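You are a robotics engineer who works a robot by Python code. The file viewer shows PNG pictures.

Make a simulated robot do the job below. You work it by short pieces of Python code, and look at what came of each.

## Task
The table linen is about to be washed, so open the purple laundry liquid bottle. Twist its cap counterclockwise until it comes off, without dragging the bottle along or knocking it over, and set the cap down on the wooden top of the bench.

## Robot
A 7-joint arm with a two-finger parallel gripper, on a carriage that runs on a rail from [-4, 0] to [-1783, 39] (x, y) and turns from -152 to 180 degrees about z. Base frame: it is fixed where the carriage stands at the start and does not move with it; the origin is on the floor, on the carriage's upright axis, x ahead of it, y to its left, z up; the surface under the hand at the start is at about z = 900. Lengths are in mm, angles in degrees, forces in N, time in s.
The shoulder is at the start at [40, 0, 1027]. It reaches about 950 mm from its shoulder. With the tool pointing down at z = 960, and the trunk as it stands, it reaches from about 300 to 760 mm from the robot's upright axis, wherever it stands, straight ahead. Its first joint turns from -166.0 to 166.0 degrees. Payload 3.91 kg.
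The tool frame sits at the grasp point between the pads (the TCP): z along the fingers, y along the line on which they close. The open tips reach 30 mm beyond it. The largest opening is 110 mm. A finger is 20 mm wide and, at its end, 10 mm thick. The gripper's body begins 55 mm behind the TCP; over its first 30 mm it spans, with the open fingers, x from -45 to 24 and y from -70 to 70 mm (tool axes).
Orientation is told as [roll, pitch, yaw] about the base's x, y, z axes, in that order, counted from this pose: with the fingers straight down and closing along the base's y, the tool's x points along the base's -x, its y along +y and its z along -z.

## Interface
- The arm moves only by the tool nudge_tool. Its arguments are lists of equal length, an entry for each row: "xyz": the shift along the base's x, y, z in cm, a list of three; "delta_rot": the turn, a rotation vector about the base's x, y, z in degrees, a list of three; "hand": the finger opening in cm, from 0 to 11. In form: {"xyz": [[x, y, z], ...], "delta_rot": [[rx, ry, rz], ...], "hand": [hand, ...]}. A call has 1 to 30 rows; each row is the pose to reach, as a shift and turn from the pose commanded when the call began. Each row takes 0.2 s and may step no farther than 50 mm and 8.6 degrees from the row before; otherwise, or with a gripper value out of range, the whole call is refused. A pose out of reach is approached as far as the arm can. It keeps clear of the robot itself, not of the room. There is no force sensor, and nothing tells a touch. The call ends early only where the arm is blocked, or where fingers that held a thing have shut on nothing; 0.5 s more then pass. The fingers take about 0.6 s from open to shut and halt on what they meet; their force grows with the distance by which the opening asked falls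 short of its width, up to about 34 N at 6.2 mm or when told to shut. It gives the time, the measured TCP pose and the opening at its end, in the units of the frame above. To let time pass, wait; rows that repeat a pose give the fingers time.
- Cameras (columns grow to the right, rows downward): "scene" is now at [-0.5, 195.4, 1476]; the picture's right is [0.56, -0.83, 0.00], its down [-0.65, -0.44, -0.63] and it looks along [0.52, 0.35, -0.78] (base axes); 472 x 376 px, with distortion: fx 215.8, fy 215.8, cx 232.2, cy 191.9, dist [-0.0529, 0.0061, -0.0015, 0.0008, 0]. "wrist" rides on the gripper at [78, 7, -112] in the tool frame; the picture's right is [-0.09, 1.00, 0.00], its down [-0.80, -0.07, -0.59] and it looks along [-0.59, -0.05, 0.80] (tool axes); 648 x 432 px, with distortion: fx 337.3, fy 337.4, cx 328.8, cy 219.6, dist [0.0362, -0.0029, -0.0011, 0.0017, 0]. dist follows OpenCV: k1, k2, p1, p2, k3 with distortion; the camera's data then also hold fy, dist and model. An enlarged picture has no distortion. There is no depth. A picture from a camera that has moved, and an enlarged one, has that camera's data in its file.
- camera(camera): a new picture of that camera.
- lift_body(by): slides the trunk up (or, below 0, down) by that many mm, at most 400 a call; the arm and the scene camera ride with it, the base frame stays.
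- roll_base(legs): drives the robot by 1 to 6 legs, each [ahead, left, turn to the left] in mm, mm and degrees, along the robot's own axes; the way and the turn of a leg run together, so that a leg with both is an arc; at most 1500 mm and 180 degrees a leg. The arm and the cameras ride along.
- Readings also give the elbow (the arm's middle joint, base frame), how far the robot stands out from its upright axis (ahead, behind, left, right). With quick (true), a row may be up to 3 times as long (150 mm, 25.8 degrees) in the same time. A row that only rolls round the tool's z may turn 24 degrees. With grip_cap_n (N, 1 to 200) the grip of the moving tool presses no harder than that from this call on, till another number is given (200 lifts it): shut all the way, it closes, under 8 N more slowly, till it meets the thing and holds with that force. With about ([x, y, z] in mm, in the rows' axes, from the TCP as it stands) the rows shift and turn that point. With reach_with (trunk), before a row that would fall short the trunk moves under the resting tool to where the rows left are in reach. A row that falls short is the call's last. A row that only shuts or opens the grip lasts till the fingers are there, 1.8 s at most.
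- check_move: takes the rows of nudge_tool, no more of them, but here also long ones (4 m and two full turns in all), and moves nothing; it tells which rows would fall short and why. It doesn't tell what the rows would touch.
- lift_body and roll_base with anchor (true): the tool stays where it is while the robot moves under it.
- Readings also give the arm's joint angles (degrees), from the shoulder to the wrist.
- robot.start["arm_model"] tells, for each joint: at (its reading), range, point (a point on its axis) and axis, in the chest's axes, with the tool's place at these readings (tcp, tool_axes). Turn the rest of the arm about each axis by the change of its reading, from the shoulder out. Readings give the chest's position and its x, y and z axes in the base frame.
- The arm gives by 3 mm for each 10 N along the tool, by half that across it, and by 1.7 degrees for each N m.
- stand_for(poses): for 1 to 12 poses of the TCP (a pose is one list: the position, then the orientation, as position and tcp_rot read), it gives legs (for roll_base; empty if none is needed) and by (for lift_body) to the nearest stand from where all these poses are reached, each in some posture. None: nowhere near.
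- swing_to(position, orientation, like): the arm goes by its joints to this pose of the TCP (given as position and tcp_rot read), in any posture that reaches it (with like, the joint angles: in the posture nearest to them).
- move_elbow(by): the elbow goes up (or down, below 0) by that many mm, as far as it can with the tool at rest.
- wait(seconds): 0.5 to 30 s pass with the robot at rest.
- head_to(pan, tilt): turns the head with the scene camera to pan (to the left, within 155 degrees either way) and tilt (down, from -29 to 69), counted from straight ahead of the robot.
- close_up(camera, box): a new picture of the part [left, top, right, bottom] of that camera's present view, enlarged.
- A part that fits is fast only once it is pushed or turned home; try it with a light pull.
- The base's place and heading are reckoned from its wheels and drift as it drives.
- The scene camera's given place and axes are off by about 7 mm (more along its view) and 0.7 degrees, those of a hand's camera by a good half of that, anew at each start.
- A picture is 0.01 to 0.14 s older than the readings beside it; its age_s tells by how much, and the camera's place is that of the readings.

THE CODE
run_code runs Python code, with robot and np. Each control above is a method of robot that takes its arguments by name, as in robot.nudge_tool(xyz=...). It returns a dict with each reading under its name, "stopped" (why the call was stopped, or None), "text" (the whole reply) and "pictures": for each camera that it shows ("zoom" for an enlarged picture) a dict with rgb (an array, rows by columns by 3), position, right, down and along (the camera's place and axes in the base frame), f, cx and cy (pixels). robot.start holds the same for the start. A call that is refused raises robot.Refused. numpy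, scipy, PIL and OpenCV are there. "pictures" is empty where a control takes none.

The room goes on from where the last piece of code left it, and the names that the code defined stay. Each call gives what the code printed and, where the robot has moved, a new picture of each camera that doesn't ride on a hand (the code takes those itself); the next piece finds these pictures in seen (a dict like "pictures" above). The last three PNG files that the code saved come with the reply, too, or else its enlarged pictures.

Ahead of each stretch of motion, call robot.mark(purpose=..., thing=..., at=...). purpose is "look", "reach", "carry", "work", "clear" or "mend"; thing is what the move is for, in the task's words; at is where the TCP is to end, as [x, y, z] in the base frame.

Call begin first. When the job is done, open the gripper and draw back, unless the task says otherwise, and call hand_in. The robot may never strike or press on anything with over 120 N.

Request:
begin()

```text
The code runs in /workdir/runs/start0.
time: 0.0
position: [281.2, 305.9, 1374.4]
tcp_rot: [0.0, -0.1, 0.1]
gripper_width: 110.3
joint angles: [-67.3, 6.0, -18.4, 60.5, 2.0, 113.7, 49.8]
elbow: [78.9, 66.2, 1400.8]
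trunk travel left (down, up): [-472.0, 118.0]
robot x, y, heading: [1.7, 1.3, 0.0]
stands out: [337.0, 1996.0, 376.0, 209.0]
chest position: [0.0, -0.7, 1026.7]
chest axes: [[1.0, 0.0, 0.0], [0.0, 1.0, 0.0], [0.0, 0.0, 1.0]]
head pan, tilt: [34.1, 51.2]
at 0 s; pictures: scene
```

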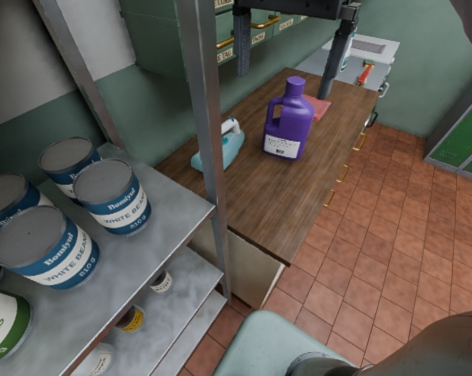

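```python
s=robot.start
for k,v in s.items():
    if k not in('pictures',): print(k, v)
from PIL import Image
p=s['pictures']['scene']; print({k:v for k,v in p.items() if k!='rgb'})
w=robot.camera(camera='wrist'); print(w['text'])
W0=w['pictures']['wrist']; print({k:v for k,v in W0.items() if k!='rgb'})
Image.fromarray(W0['rgb']).resize((1296,864),Image.LANCZOS).save('w0.png')
z=robot.close_up(camera='scene',box=[230,60,350,170]); print(z['text'])
Z0=z['pictures']['zoom']; print({k:v for k,v in Z0.items() if k!='rgb'},Z0['rgb'].shape)
Image.fromarray(Z0['rgb']).save('z0.png')
Image.fromarray(p['rgb']).resize((1416,1128),Image.LANCZOS).save('s0.png')
```

```text
stopped None
text time: 0.0
position: [281.2, 305.9, 1374.4]
tcp_rot: [0.0, -0.1, 0.1]
gripper_width: 110.3
joint angles: [-67.3, 6.0, -18.4, 60.5, 2.0, 113.7, 49.8]
elbow: [78.9, 66.2, 1400.8]
trunk travel left (down, up): [-472.0, 118.0]
robot x, y, heading: [1.7, 1.3, 0.0]
stands out: [337.0, 1996.0, 376.0, 209.0]
chest position: [0.0, -0.7, 1026.7]
chest axes: [[1.0, 0.0, 0.0], [0.0, 1.0, 0.0], [0.0, 0.0, 1.0]]
head pan, tilt: [34.1, 51.2]
time 0.0
position [281.2, 305.9, 1374.4]
tcp_rot [0.0, -0.1, 0.1]
gripper_width 110.3
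joint angles [-67.3, 6.0, -18.4, 60.5, 2.0, 113.7, 49.8]
elbow [78.9, 66.2, 1400.8]
trunk travel left (down, up) [-472.0, 118.0]
robot x, y, heading [1.7, 1.3, 0.0]
stands out [337.0, 1996.0, 376.0, 209.0]
chest position [0.0, -0.7, 1026.7]
chest axes [[1.0, 0.0, 0.0], [0.0, 1.0, 0.0], [0.0, 0.0, 1.0]]
head pan, tilt [34.1, 51.2]
arm_model {'at': [-67.31, 5.99, -18.37, 60.55, 2.03, 113.74, 49.84], 'range': [[-164.0, 164.0], [-84.0, 118.0], [-147.0, 147.0], [2.0, 147.0], [-164.0, 164.0], [-115.0, 115.0], [-172.0, 172.0]], 'point': [[40.0, 0.0, -160.0], [40.0, 0.0, 0.0], [44.6, 11.0, 113.4], [80.0, 64.9, 374.2], [137.2, 134.8, 455.2], [281.6, 306.1, 553.7], [281.6, 306.1, 483.7]], 'axis': [[0.0, 0.0, -1.0], [-0.9226, 0.3857, 0.0], [0.0403, 0.0963, 0.9945], [-0.7548, 0.6552, -0.0329], [0.5899, 0.6998, 0.4027], [-0.7645, 0.6446, -0.0004], [0.0004, -0.0001, -1.0]], 'slides': [False, False, False, False, False, False, False], 'tcp': [281.7, 306.1, 348.7], 'tool_axes': [[-1.0, -0.0003, -0.0004], [-0.0003, 1.0, -0.0001], [0.0004, -0.0001, -1.0]]}
{'position': array([-5.000e-01,  1.954e+02,  1.476e+03]), 'right': array([ 0.5606, -0.8281,  0.    ]), 'down': array([-0.6457, -0.4371, -0.6261]), 'along': array([ 0.5185,  0.351 , -0.7798]), 'f': 215.8, 'cx': 232.2, 'cy': 191.9, 'fy': 215.8, 'dist': array([-0.0529,  0.0061, -0.0015,  0.0008,  0.    ]), 'model': 'radial', 'age_s': 0.045}
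taken
{'position': array([ 204.7,  313. , 1487.1]), 'right': array([ 0.0871,  0.9963, -0.0016]), 'down': array([ 0.8012, -0.0691,  0.5944]), 'along': array([ 0.592 , -0.053 , -0.8042]), 'f': 337.3, 'cx': 328.8, 'cy': 219.6, 'fy': 337.4, 'dist': array([ 0.0362, -0.0029, -0.0011,  0.0017,  0.    ]), 'model': 'radial', 'age_s': 0.04}
3.30 times; it has an f, cx and cy of its own
{'position': array([-5.000e-01,  1.954e+02,  1.476e+03]), 'right': array([ 0.5606, -0.8281,  0.    ]), 'down': array([-0.6457, -0.4371, -0.6261]), 'along': array([ 0.5185,  0.351 , -0.7798]), 'f': 711.6, 'cx': 39.3, 'cy': 448.4, 'age_s': 0.045} (376, 472, 3)
at 0 s; pictures: w0.png, z0.png, s0.png
```

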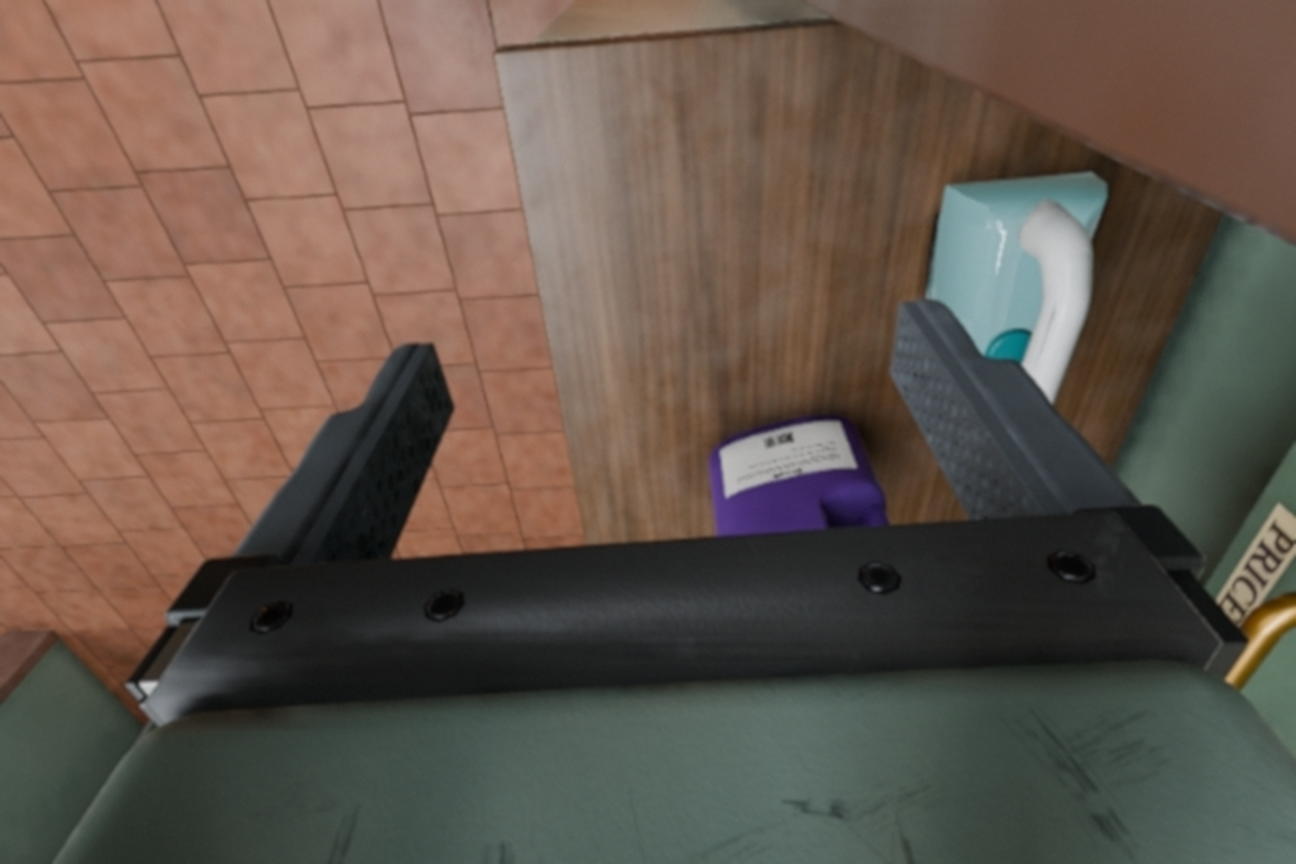

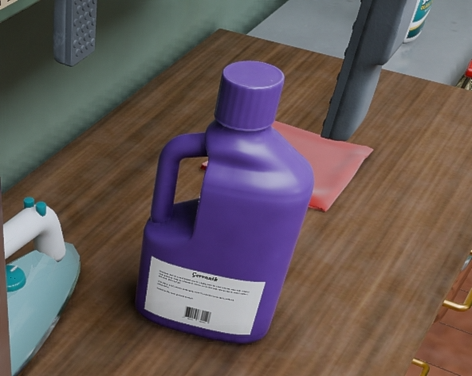

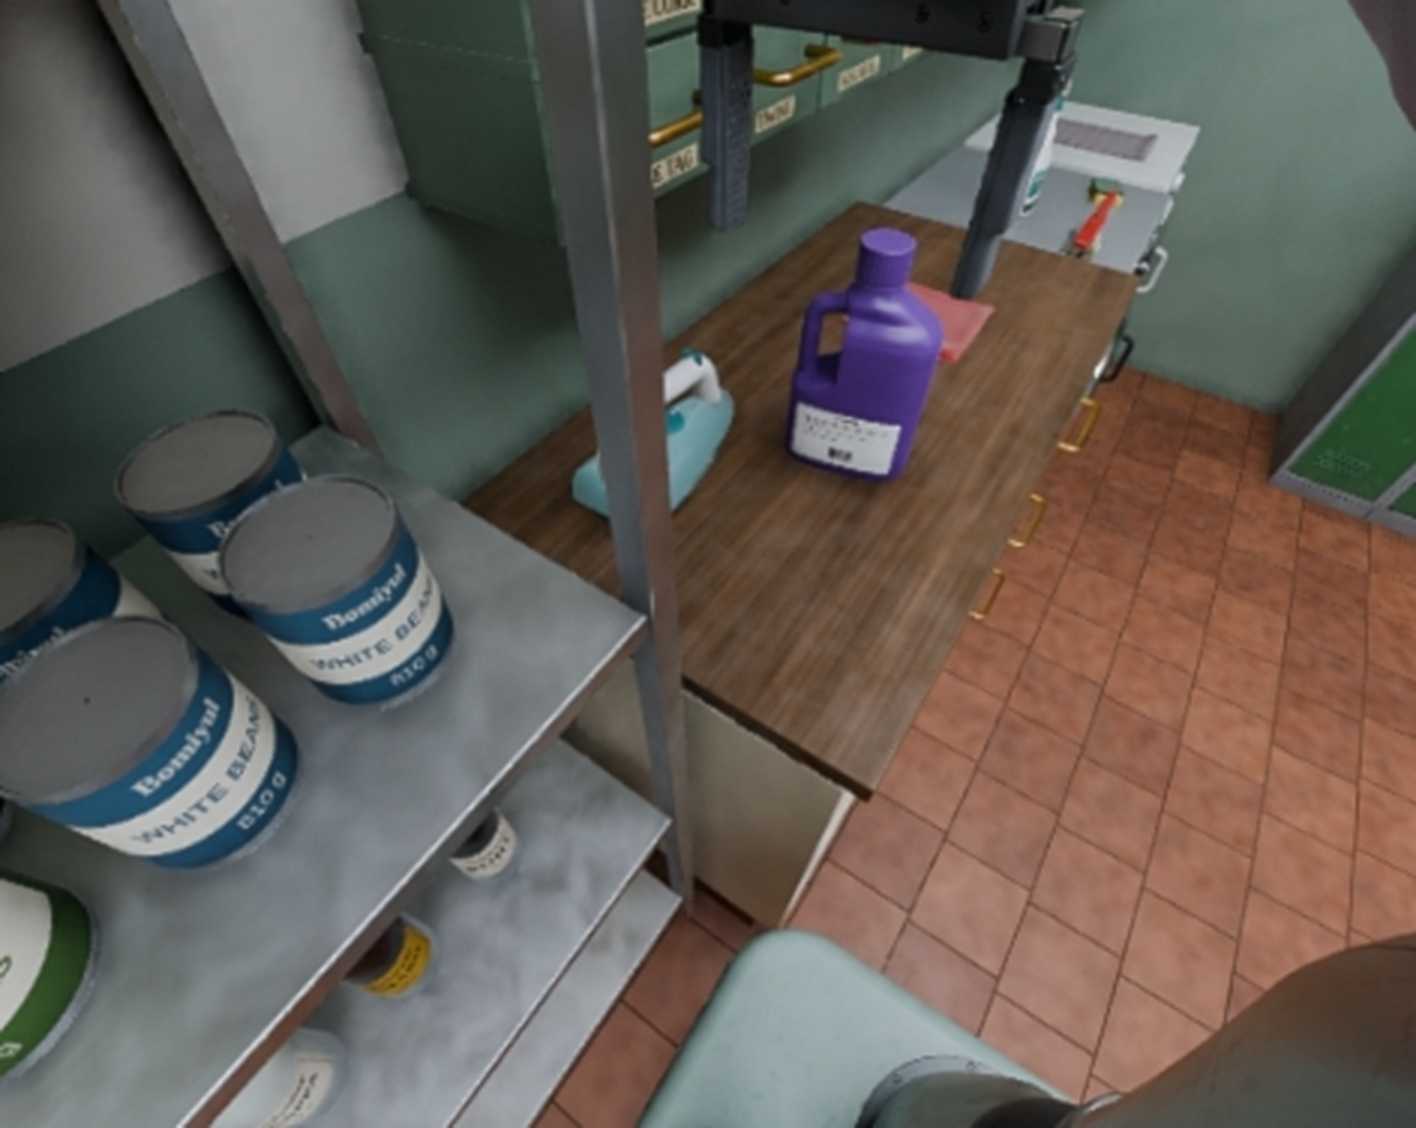

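```python
import cv2
def ray(p,u,v):
    if 'dist' in p and p.get('dist') is not None:
        K=np.array([[p['f'],0,p['cx']],[0,p.get('fy',p['f']),p['cy']],[0,0,1]])
        x,y=cv2.undistortPoints(np.array([[[u,v]]],float),K,np.array(p['dist'],float))[0,0]
    else:
        x=(u-p['cx'])/p['f']; y=(v-p['cy'])/p['f']
    d=np.array(p['along'])+x*np.array(p['right'])+y*np.array(p['down'])
    return np.array(p['position'],float),d/np.linalg.norm(d)
def onz(p,u,v,z):
    o,d=ray(p,u,v); return o+d*(z-o[2])/d[2]
def proj(p,X):
    X=np.atleast_2d(X).astype(float)-p['position']
    c=np.stack([X@p['right'],X@p['down'],X@p['along']],1)
    K=np.array([[p['f'],0,p['cx']],[0,p.get('fy',p['f']),p['cy']],[0,0,1]])
    d=np.array(p['dist'],float) if p.get('dist') is not None else np.zeros(5)
    return cv2.projectPoints(c,np.zeros(3),np.zeros(3),K,d)[0][:,0]
def tri(*rs):
    A=np.zeros((3,3));b=np.zeros(3)
    for o,d in rs:
        M=np.eye(3)-np.outer(d,d);A+=M;b+=M@o
    X=np.linalg.solve(A,b)
    return X,[round(float(np.linalg.norm(np.cross(X-o,d))),1) for o,d in rs]
def save(p,name,k=2):
    im=Image.fromarray(p['rgb']); im.resize((im.width*k,im.height*k),Image.LANCZOS).save(name)
S0=p
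ZC=robot.close_up(camera='scene',box=[256,62,335,125])['pictures']['zoom']; save(ZC,'a.png')
ZB=robot.close_up(camera='scene',box=[245,108,324,171])['pictures']['zoom']; save(ZB,'b.png')
ZW=robot.close_up(camera='wrist',box=[335,195,455,275])['pictures']['zoom']; save(ZW,'c.png')
print(ZW['rgb'].shape)
# bench corner
print(tri(ray(S0,869/3-.33,791/3-.33),ray(W0,496/2-.25,53/2-.25)))
```

```text
(436, 648, 3)
(array([265.44424078, 184.34550341, 896.21106447]), [1.5, 1.5])
at 0 s; pictures: a.png, b.png, c.png
```

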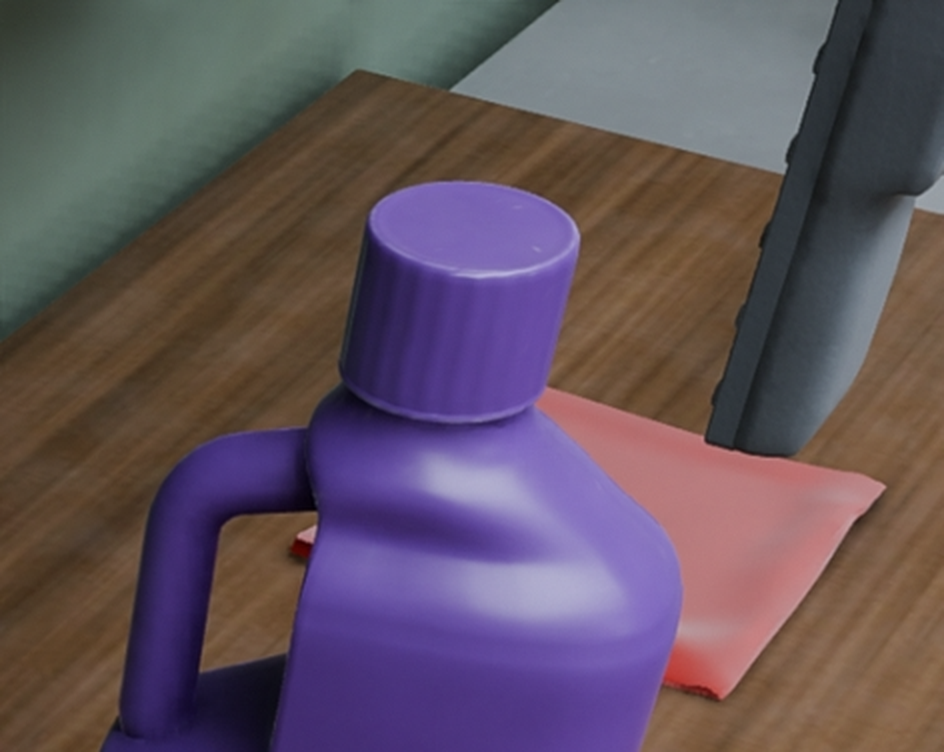

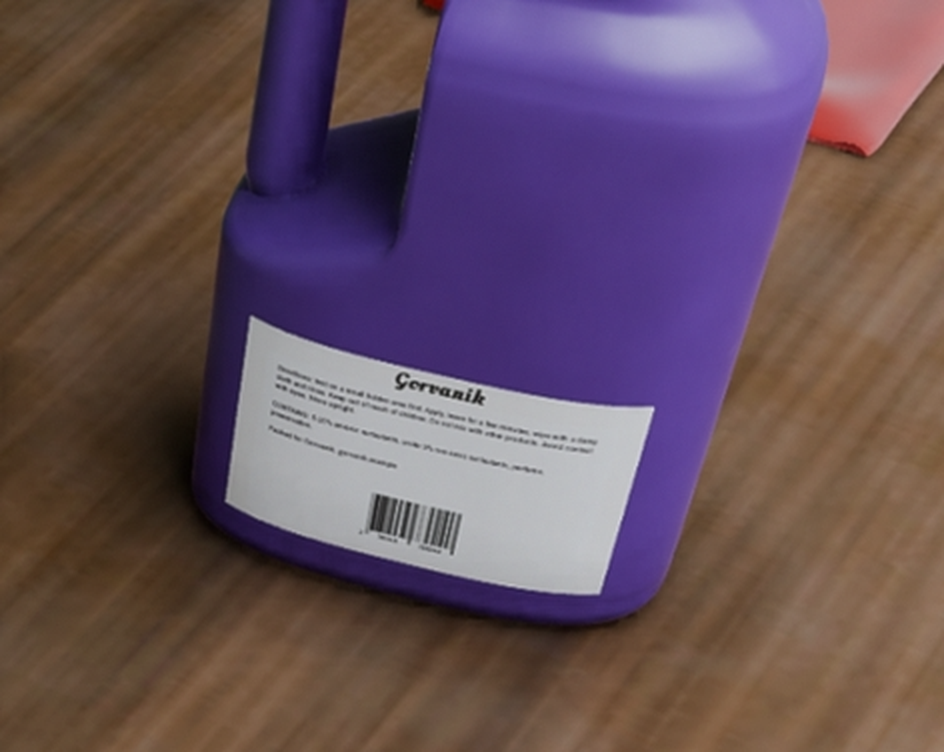

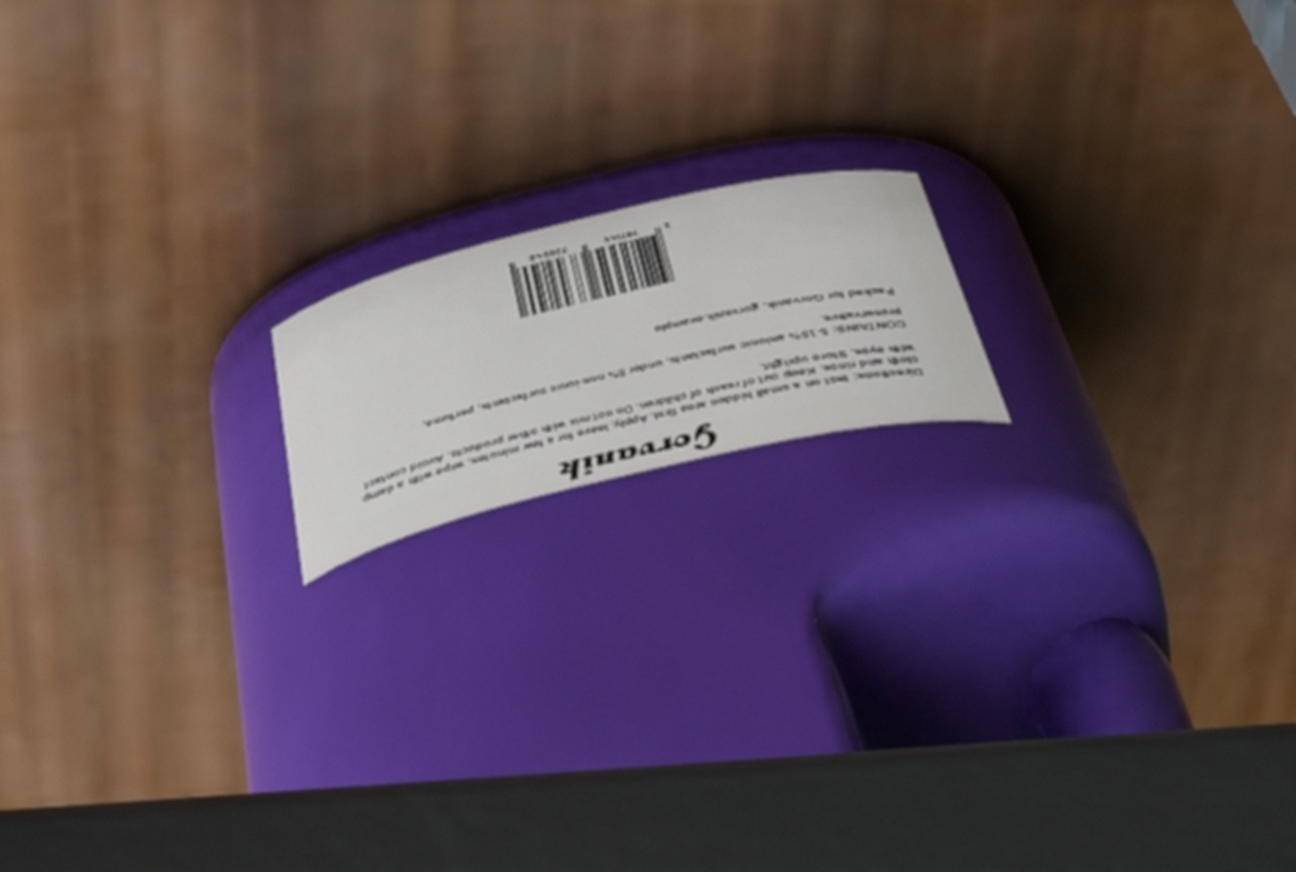

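```python
def r2(p,u,v,k=2): return ray(p,(u+.5)/k-.5,(v+.5)/k-.5)
prs=[((250,316),(1011,423)),((654,407),(304,586)),((601,593),(271,329)),((225,501),(917,173))]
L=[]
for a,b in prs:
    X,e=tri(r2(ZB,*a),r2(ZW,*b)); L.append(X); print(X.round(1),e)
L0=np.array(L)
for a in [(200,510),(300,575),(420,603),(520,622),(600,627),(650,605)]:
    o,d=r2(ZB,*a); print((o+d*(900-o[2])/d[2]).round(1))
o,d=r2(ZC,474,228)
for z in range(1130,1240,10):
    t=(z-o[2])/d[2]; X=o+d*t
    oo,d1=r2(ZC,369,220);oo,d2=r2(ZC,580,238)
    print(X.round(1), round(np.arccos(d1@d2)*t,1))
for a in [(859,202),(1137,276),(869,791),(465,500)]:
    o,d=r2(S0,*a,k=3); print('bench',(o+d*(900-o[2])/d[2]).round(1))
for a in [(885,487),(724,698),(292,548)]:
    o,d=r2(ZC,*a); print('cloth',(o+d*(902-o[2])/d[2]).round(1))
```

```text
[618.1 463.5 992. ] [0.1, 0.1]
[643.  340.2 994.7] [0.2, 0.2]
[641.4 339.2 921.8] [0.8, 0.8]
[616.2 462.3 919.5] [0.3, 0.3]
[629.  476.2 900. ]
[618.7 432.  900. ]
[628.9 392.3 900. ]
[639.1 360.7 900. ]
[651.7 337.7 900. ]
[671.  328.3 900. ]
[ 787.5  450.  1130. ] 64.8
[ 764.7  442.6 1140. ] 62.9
[ 742.   435.3 1150. ] 61.0
[ 719.2  427.9 1160. ] 59.2
[ 696.4  420.6 1170. ] 57.3
[ 673.6  413.2 1180. ] 55.4
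[ 650.9  405.8 1190. ] 53.5
[ 628.1  398.5 1200. ] 51.7
[ 605.3  391.1 1210. ] 49.8
[ 582.5  383.8 1220. ] 47.9
[ 559.8  376.4 1230. ] 46.1
bench [1458.7  753.8  900. ]
bench [1464.4  171.4  900. ]
bench [262.8 185.7 900. ]
bench [320.  769.7 900. ]
cloth [1168.  358.  902.]
cloth [964.5 359.5 902. ]
cloth [970.  557.6 902. ]
at 0 s; pictures: none, as the robot has not moved
```

```python
for pose in ([665,410,1165,0,0,0],[665,410,1165,0,-15,33],[665,410,1165,0,-35,-30],[665,410,1165,0,-35,95]):
    try: print(pose, robot.stand_for(poses=[pose])['text'])
    except Exception as e: print(e)
ZA=robot.close_up(camera='scene',box=[205,0,324,95])['pictures']['zoom']; save(ZA,'a.png')
ZW2=robot.close_up(camera='wrist',box=[486,230,648,360])['pictures']['zoom']; save(ZW2,'b.png')
ZA2=robot.close_up(camera='scene',box=[110,0,229,95])['pictures']['zoom']; save(ZA2,'c.png')
o,d=r2(S0,410,195,3); print(o+d*(768-o[1])/d[1])
```

```text
[665, 410, 1165, 0, 0, 0] legs: None
by: None
[665, 410, 1165, 0, -15, 33] legs: None
by: None
[665, 410, 1165, 0, -35, -30] legs: None
by: None
[665, 410, 1165, 0, -35, 95] legs: None
by: None
[ 375.61248145  768.         1245.13235887]
at 0 s; pictures: scene, a.png, b.png, c.png
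```

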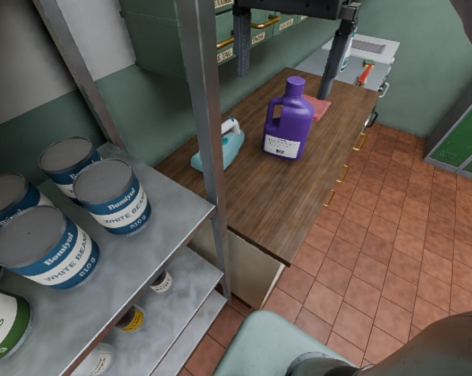

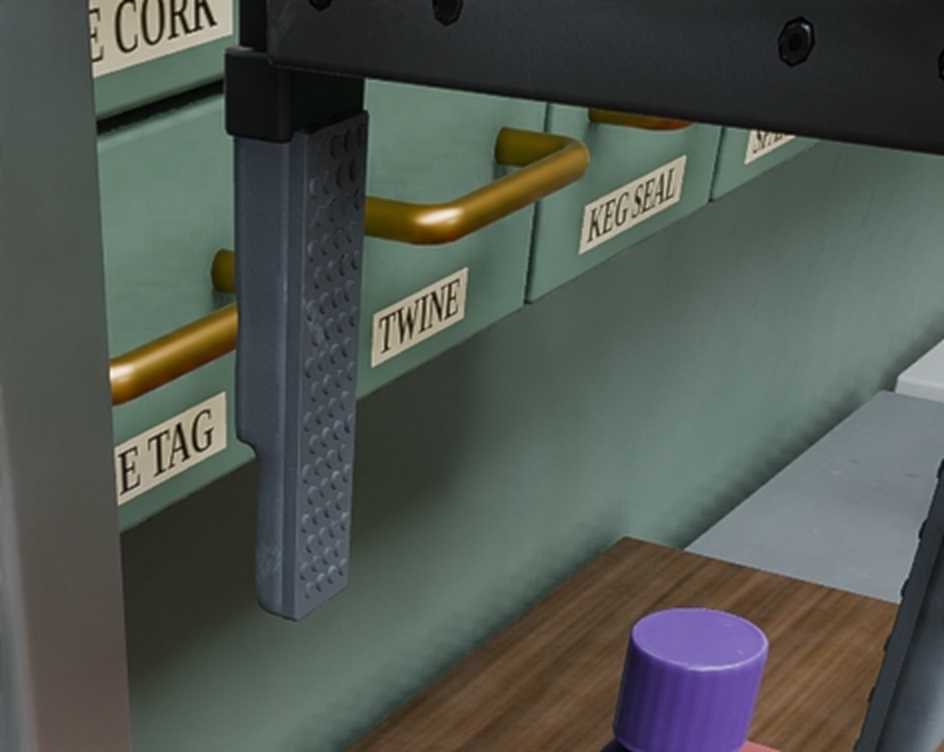

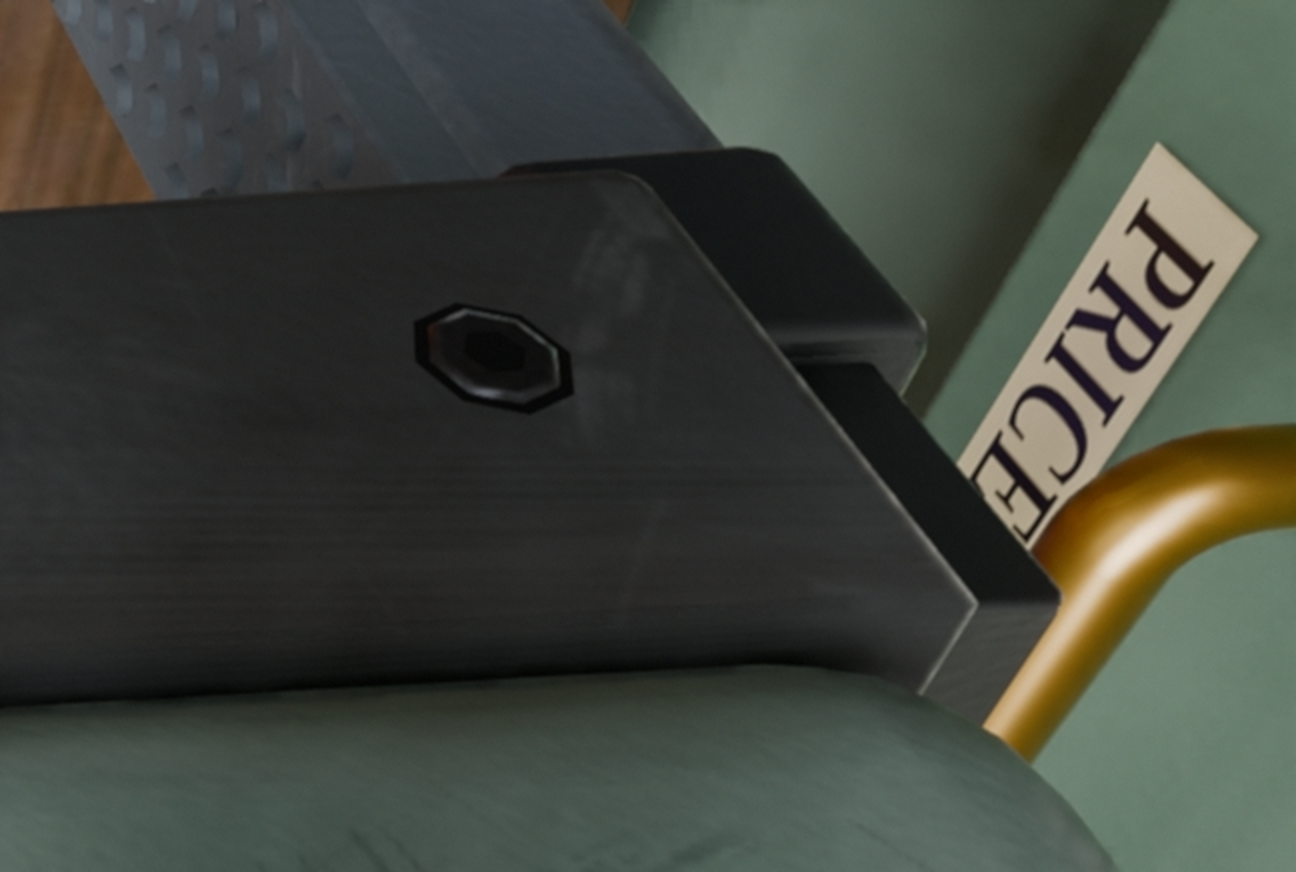

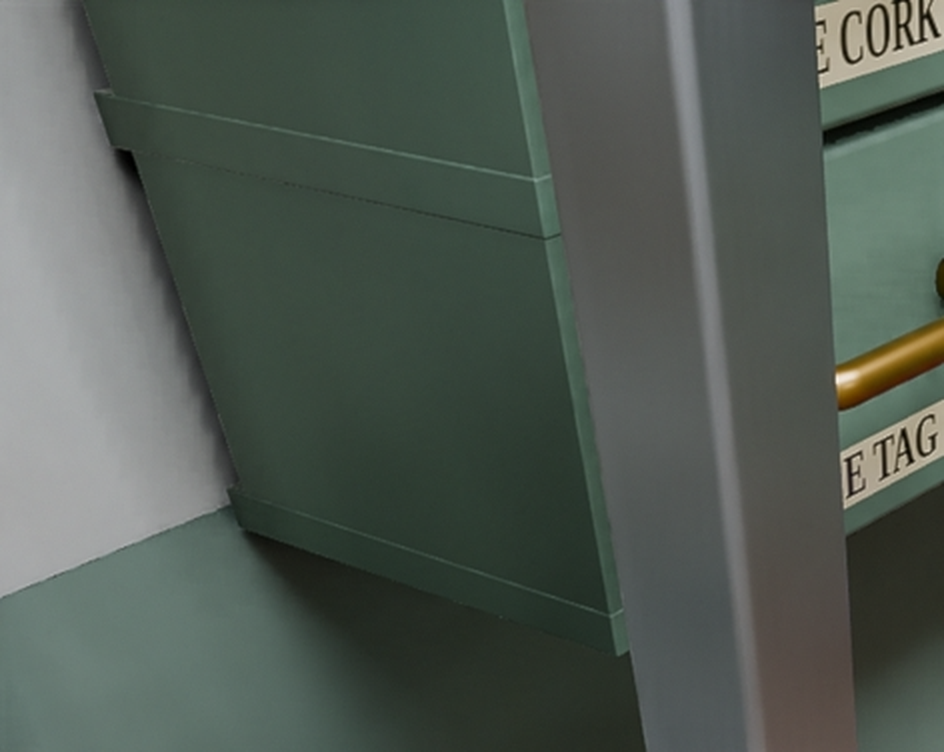

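```python
print('E',tri(r2(ZA,139,487),r2(ZW2,1003,505)), tri(r2(ZA,140,441),r2(ZW2,1035,540)))
o,d=r2(ZA2,243,528); A=o+d*(768-o[1])/d[1]; print(A)
o,d=r2(ZA2,618,655); print(o+d*(A[2]-o[2])/d[2], o+d*(A[0]-3-o[0])/d[0])
for a in [(120,535),(525,305),(712,202)]:
    o,d=r2(ZA,*a); print(o+d*(A[2]-o[2])/d[2])
for th in (20,30,45,60,75,90):
    out=[]
    for psi in (-30,-15,0,15,33,60,75,90):
        r=robot.stand_for(poses=[[665,410,1165,0,-th,psi]]); out.append((psi,r.get('legs'),r.get('by')))
    print(th,out)
```

```text
E (array([ 520.23111209,  586.90661076, 1247.47006379]), [0.3, 0.3]) (array([ 494.76387348,  565.88550027, 1273.13282866]), [0.3, 0.3])
[ 375.14948827  768.         1241.53699273]
[ 375.42280604  582.41201996 1241.53699273] [ 372.14948827  579.04214375 1243.57856061]
[ 493.71794852  576.12288627 1241.53699273]
[ 810.99538996  575.64900318 1241.53699273]
[1022.50655635  572.83603007 1241.53699273]
20 [(-30, None, None), (-15, None, None), (0, None, None), (15, None, None), (33, None, None), (60, None, None), (75, None, None), (90, None, None)]
30 [(-30, None, None), (-15, None, None), (0, [], 100.0), (15, [], 100.0), (33, [], 100.0), (60, [], 100.0), (75, [[0.0, 0.0, 15.0]], 100.0), (90, None, None)]
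45 [(-30, None, None), (-15, [], 100.0), (0, [], 100.0), (15, [], 100.0), (33, [], 100.0), (60, [], 100.0), (75, [], 100.0), (90, [], 100.0)]
60 [(-30, [], 100.0), (-15, [], 100.0), (0, [], 100.0), (15, [], 100.0), (33, [], 100.0), (60, [], 100.0), (75, [], 100.0), (90, [], 100.0)]
75 [(-30, [], 100.0), (-15, [], 100.0), (0, [], 100.0), (15, [], 0.0), (33, [], 0.0), (60, [], 100.0), (75, [], 100.0), (90, [], 100.0)]
90 [(-30, [], 100.0), (-15, [], 100.0), (0, [], 100.0), (15, [], 0.0), (33, [], 0.0), (60, [], 0.0), (75, [], 100.0), (90, [], 100.0)]
at 0 s; pictures: scene
```

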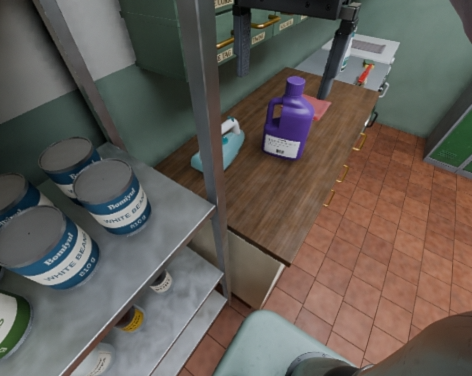

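```python
o,d=r2(S0,690,915,3); print('post foot',o+d*(0-o[2])/d[2])
robot.mark(purpose='reach',thing='cap of the purple laundry liquid bottle',at=[281,306,1374])
r=robot.lift_body(by=110,anchor=True); print(r['text'])
S1=robot.camera(camera='scene')['pictures']['scene']; print(S1['position'])
def zoomat(cam,X,half=40,P=None):
    P=P or robot.camera(camera=cam)['pictures'][cam]
    u,v=proj(P,X)[0]; H,W=P['rgb'].shape[:2]; hv=half*H/W
    u=np.clip(u,half,W-half); v=np.clip(v,hv,H-hv)
    return robot.close_up(camera=cam,box=[int(round(u-half)),int(round(v-hv)),int(round(u+half)),int(round(v+hv))])['pictures']['zoom']
ZC1=zoomat('scene',[665,410,1160],P=S1); save(ZC1,'a.png')
ZB1=zoomat('scene',[630,401,980],P=S1); save(ZB1,'b.png')
```

```text
post foot [223.01021281 366.19418377   0.        ]
time: 2.2
position: [281.6, 306.1, 1373.9]
tcp_rot: [0.0, -0.1, 0.1]
gripper_width: 110.3
joint angles: [-68.9, -0.7, -16.9, 86.4, -0.2, 94.3, 51.9]
elbow: [60.9, 25.3, 1515.6]
trunk travel left (down, up): [-582.0, 8.0]
robot x, y, heading: [1.7, 1.3, 0.0]
stands out: [336.0, 1996.0, 376.0, 209.0]
chest position: [-0.7, -0.1, 1134.9]
chest axes: [[1.0, 0.0, 0.0], [0.0, 1.0, 0.0], [0.0, 0.0, 1.0]]
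head pan, tilt: [34.1, 51.2]
[-4.0000e-01  1.9540e+02  1.5841e+03]
at 2 s; pictures: scene, a.png, b.png
```

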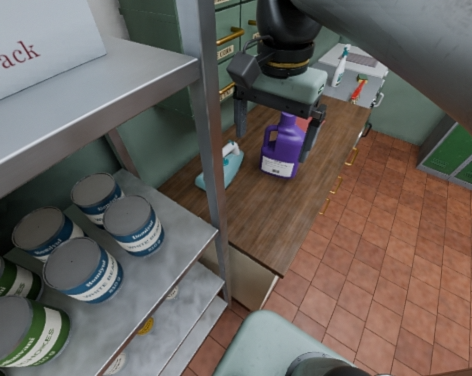

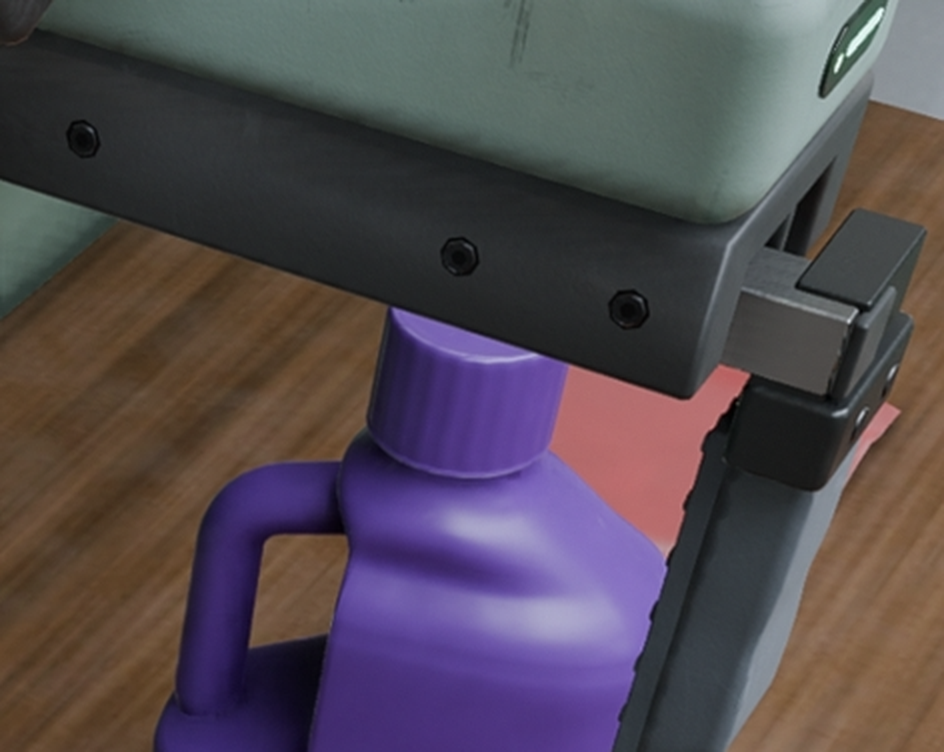

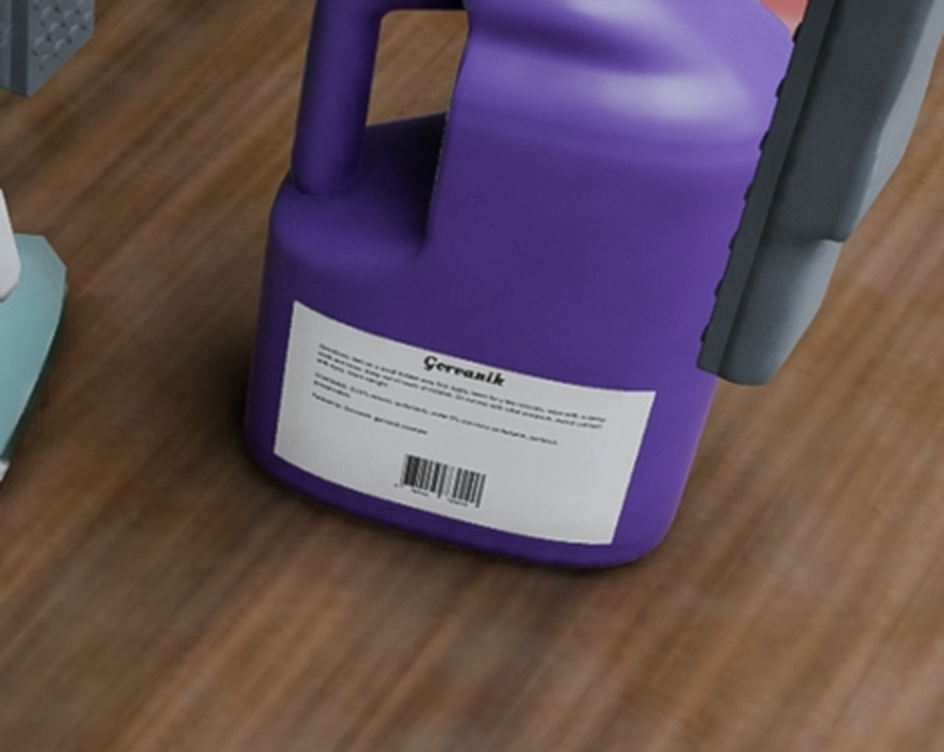

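```python
from scipy.spatial.transform import Rotation as Rot, Slerp
for a,b in zip([(250,316),(654,407),(601,593),(225,501)],[(295,301),(655,391),(611,543),(274,451)]):
    print(tri(r2(ZB,*a),r2(ZB1,*b)))
print('cap bottom front',tri(r2(ZC,432,421),r2(ZC1,452,477)))
print('cap top front',tri(r2(ZC,460,272),r2(ZC1,465,358)))
def RR(th,psi): return Rot.from_euler('xyz',[0,-th,psi],degrees=True)
R0=Rot.from_matrix(np.diag([-1.,1,-1]))
def pose(r): return np.array(r['position']),Rot.from_euler('xyz',r['tcp_rot'],degrees=True)
cmd=list(pose(r))
def rows(path):
    return dict(xyz=[((P-cmd[0])/10).round(4).tolist() for P,R,h in path],
                delta_rot=[np.degrees((R*cmd[1].inv()).as_rotvec()).round(4).tolist() for P,R,h in path],
                hand=[float(h) for P,R,h in path])
def go(path,**k):
    global last
    last=robot.nudge_tool(**rows(path),**k); print(last['stopped'], {q:last[q] for q in('time','position','tcp_rot','gripper_width','joint angles','elbow','chest position')})
    if last['stopped']: print(last['text']); cmd[:]=pose(last)
    else: cmd[:]=path[-1][:2]
    return last
def line(A,B,n,ease=True):
    sl=Slerp([0,1],Rot.concatenate([A[1],B[1]])); out=[]
    for i in range(1,n+1):
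        t=i/n
        if ease: t=0.5*t+0.5*(3*t*t-2*t**3)
        out.append((A[0]+(B[0]-A[0])*t,sl(min(t,1)),A[2]+(B[2]-A[2])*t))
    return out
TH=45
def grip(G,psi,back=0,th=None):
    R=RR(TH if th is None else th,psi); z=R.apply([0,0,-1]); return np.array(G,float)-z*(5+back),R
G=np.array([665,410,1165.])
A=(cmd[0],cmd[1],11); B=(np.array([530,390,1262.]),RR(40,-5),11)
p1=line(A,B,9)
p2=line(B,(*grip(G,-15),11),5)
p3=[(*grip(G,ps),11) for ps in np.arange(-7,106,8)]
print(robot.check_move(**rows(p1+p2+p3))['text'])
```

```text
(array([625.69762691, 466.09876878, 986.26855767]), [0.7, 0.7])
(array([655.65627564, 342.39592446, 985.43443466]), [0.4, 0.4])
(array([654.26476413, 341.0008062 , 911.33577729]), [0.3, 0.3])
(array([631.03752175, 467.75897662, 906.47933042]), [0.6, 0.6])
cap bottom front (array([ 646.65725192,  402.81090029, 1141.19819066]), [1.1, 1.1])
cap top front (array([ 646.18454634,  405.55100217, 1180.68934659]), [0.2, 0.2])
every row is in reach
at 2 s; pictures: scene
```

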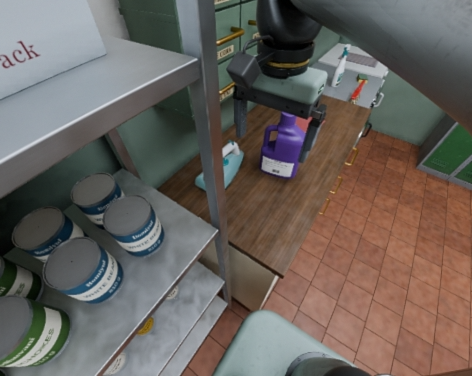

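```python
B=(np.array([550,385,1262.]),RR(38,-7),11)
robot.mark(purpose='reach',thing='cap of the purple laundry liquid bottle',at=[665,412,1168])
r1=go(line(A,B,10))
W1=robot.camera(camera='wrist')['pictures']['wrist']; save(W1,'a.png')
ZW1=zoomat('wrist',[668,412,1160],half=60,P=W1); save(ZW1,'b.png')
S2=robot.camera(camera='scene')['pictures']['scene']
ZC2=zoomat('scene',[620,400,1220],half=70,P=S2); save(ZC2,'c.png')
```

```text
None {'time': 4.6, 'position': [548.5, 384.1, 1264.8], 'tcp_rot': [0.0, -37.7, -7.2], 'gripper_width': 110.3, 'joint angles': [-63.2, 26.8, -25.3, 77.1, -20.9, 54.7, 58.6], 'elbow': [144.2, 172.8, 1463.9], 'chest position': [0.1, 0.0, 1136.6]}
at 5 s; pictures: scene, a.png, b.png, c.png
```

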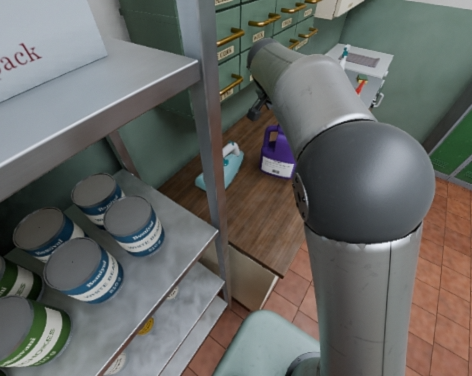

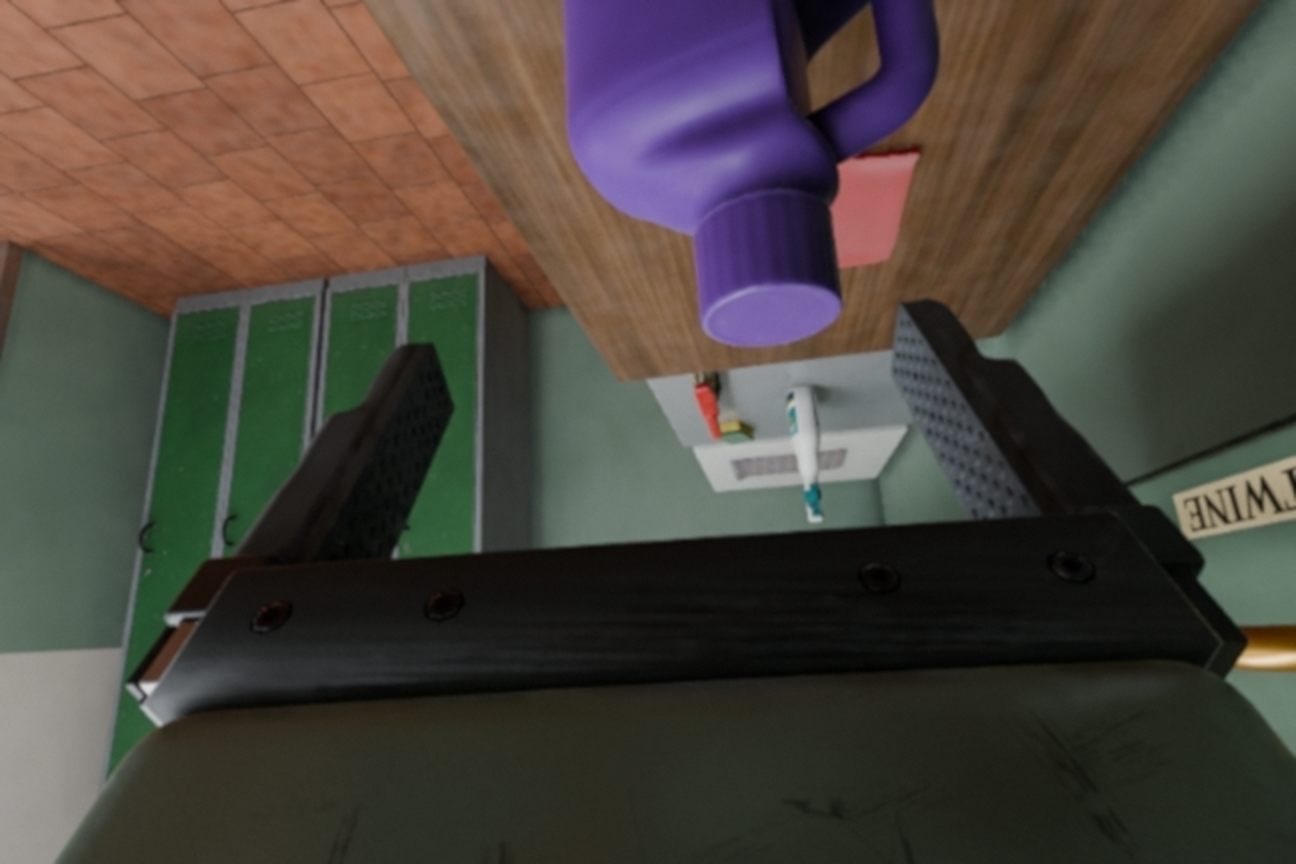

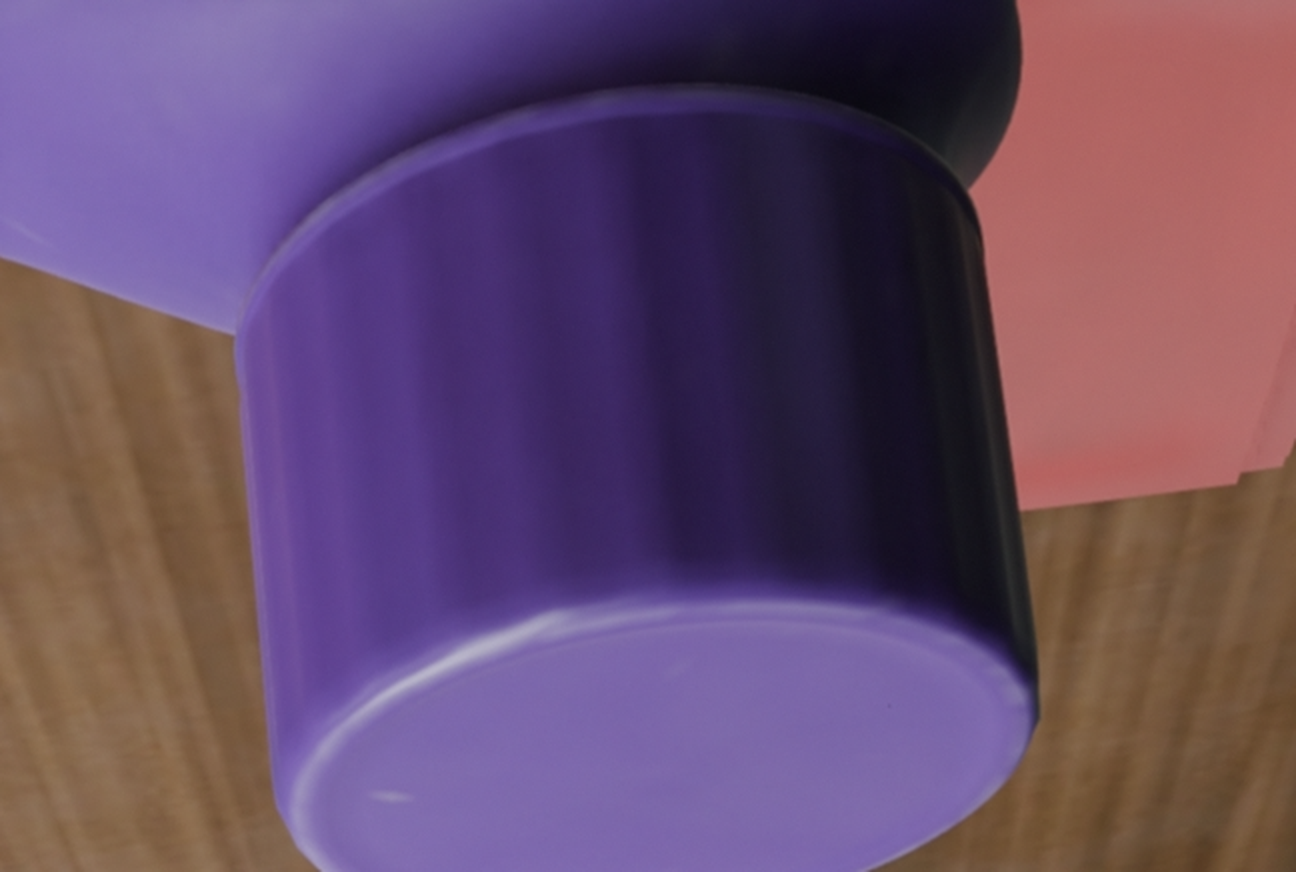

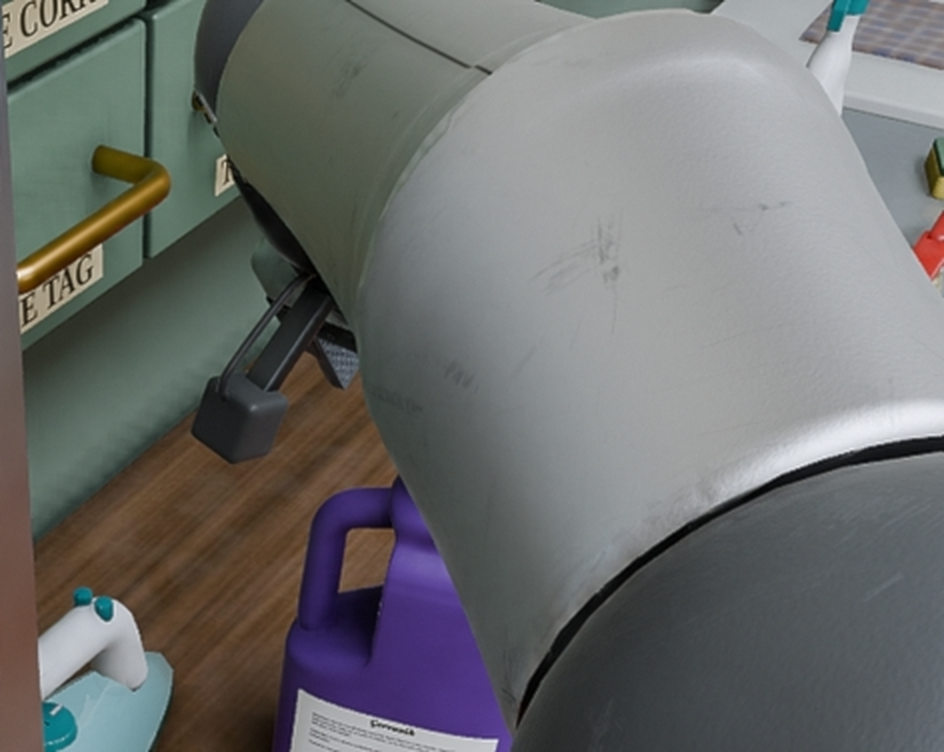

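```python
ZW1=robot.close_up(camera='wrist',box=[312,86,456,182])['pictures']['zoom']; save(ZW1,'a.png')
FL=robot.close_up(camera='wrist',box=[150,160,258,232])['pictures']['zoom']; save(FL,'b.png')
FR=robot.close_up(camera='wrist',box=[420,138,528,210])['pictures']['zoom']; save(FR,'c.png')
def camtool(W,r):
    P,R=pose(r); M=(R*R0).inv()
    return M.apply(W['position']-P),M.apply(np.array([W['right'],W['down'],W['along']]))
print(camtool(W0,s)); print(camtool(W1,r1)); print(W1['position'],ZW1['position'])
P,R=pose(r1)
for y,F in((-55.15,FL),(55.15,FR)):
    print((proj(F,P+(R*R0).apply([[10,y,30],[-10,y,30],[10,y+np.sign(y)*10,30]]))*2+.5).round(0))
```

```text
(array([  76.29067665,    7.23350681, -112.83332414]), array([[-0.08883581,  0.99614646,  0.00175505],
       [-0.80211438, -0.07049825, -0.59300095],
       [-0.5905021 , -0.05403315,  0.80523185]]))
(array([  78.57052457,    6.95039564, -109.76417753]), array([[-0.0884649 ,  0.99604297,  0.00151497],
       [-0.8010869 , -0.07027164, -0.59441318],
       [-0.59192171, -0.05379015,  0.80416735]]))
[ 421.1  407.2 1303.6] [ 421.1  407.2 1303.6]
[[699.  99.]
 [845. 533.]
 [444. 119.]]
[[385. 126.]
 [321. 594.]
 [663. 103.]]
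at 5 s; pictures: a.png, b.png, c.png
```

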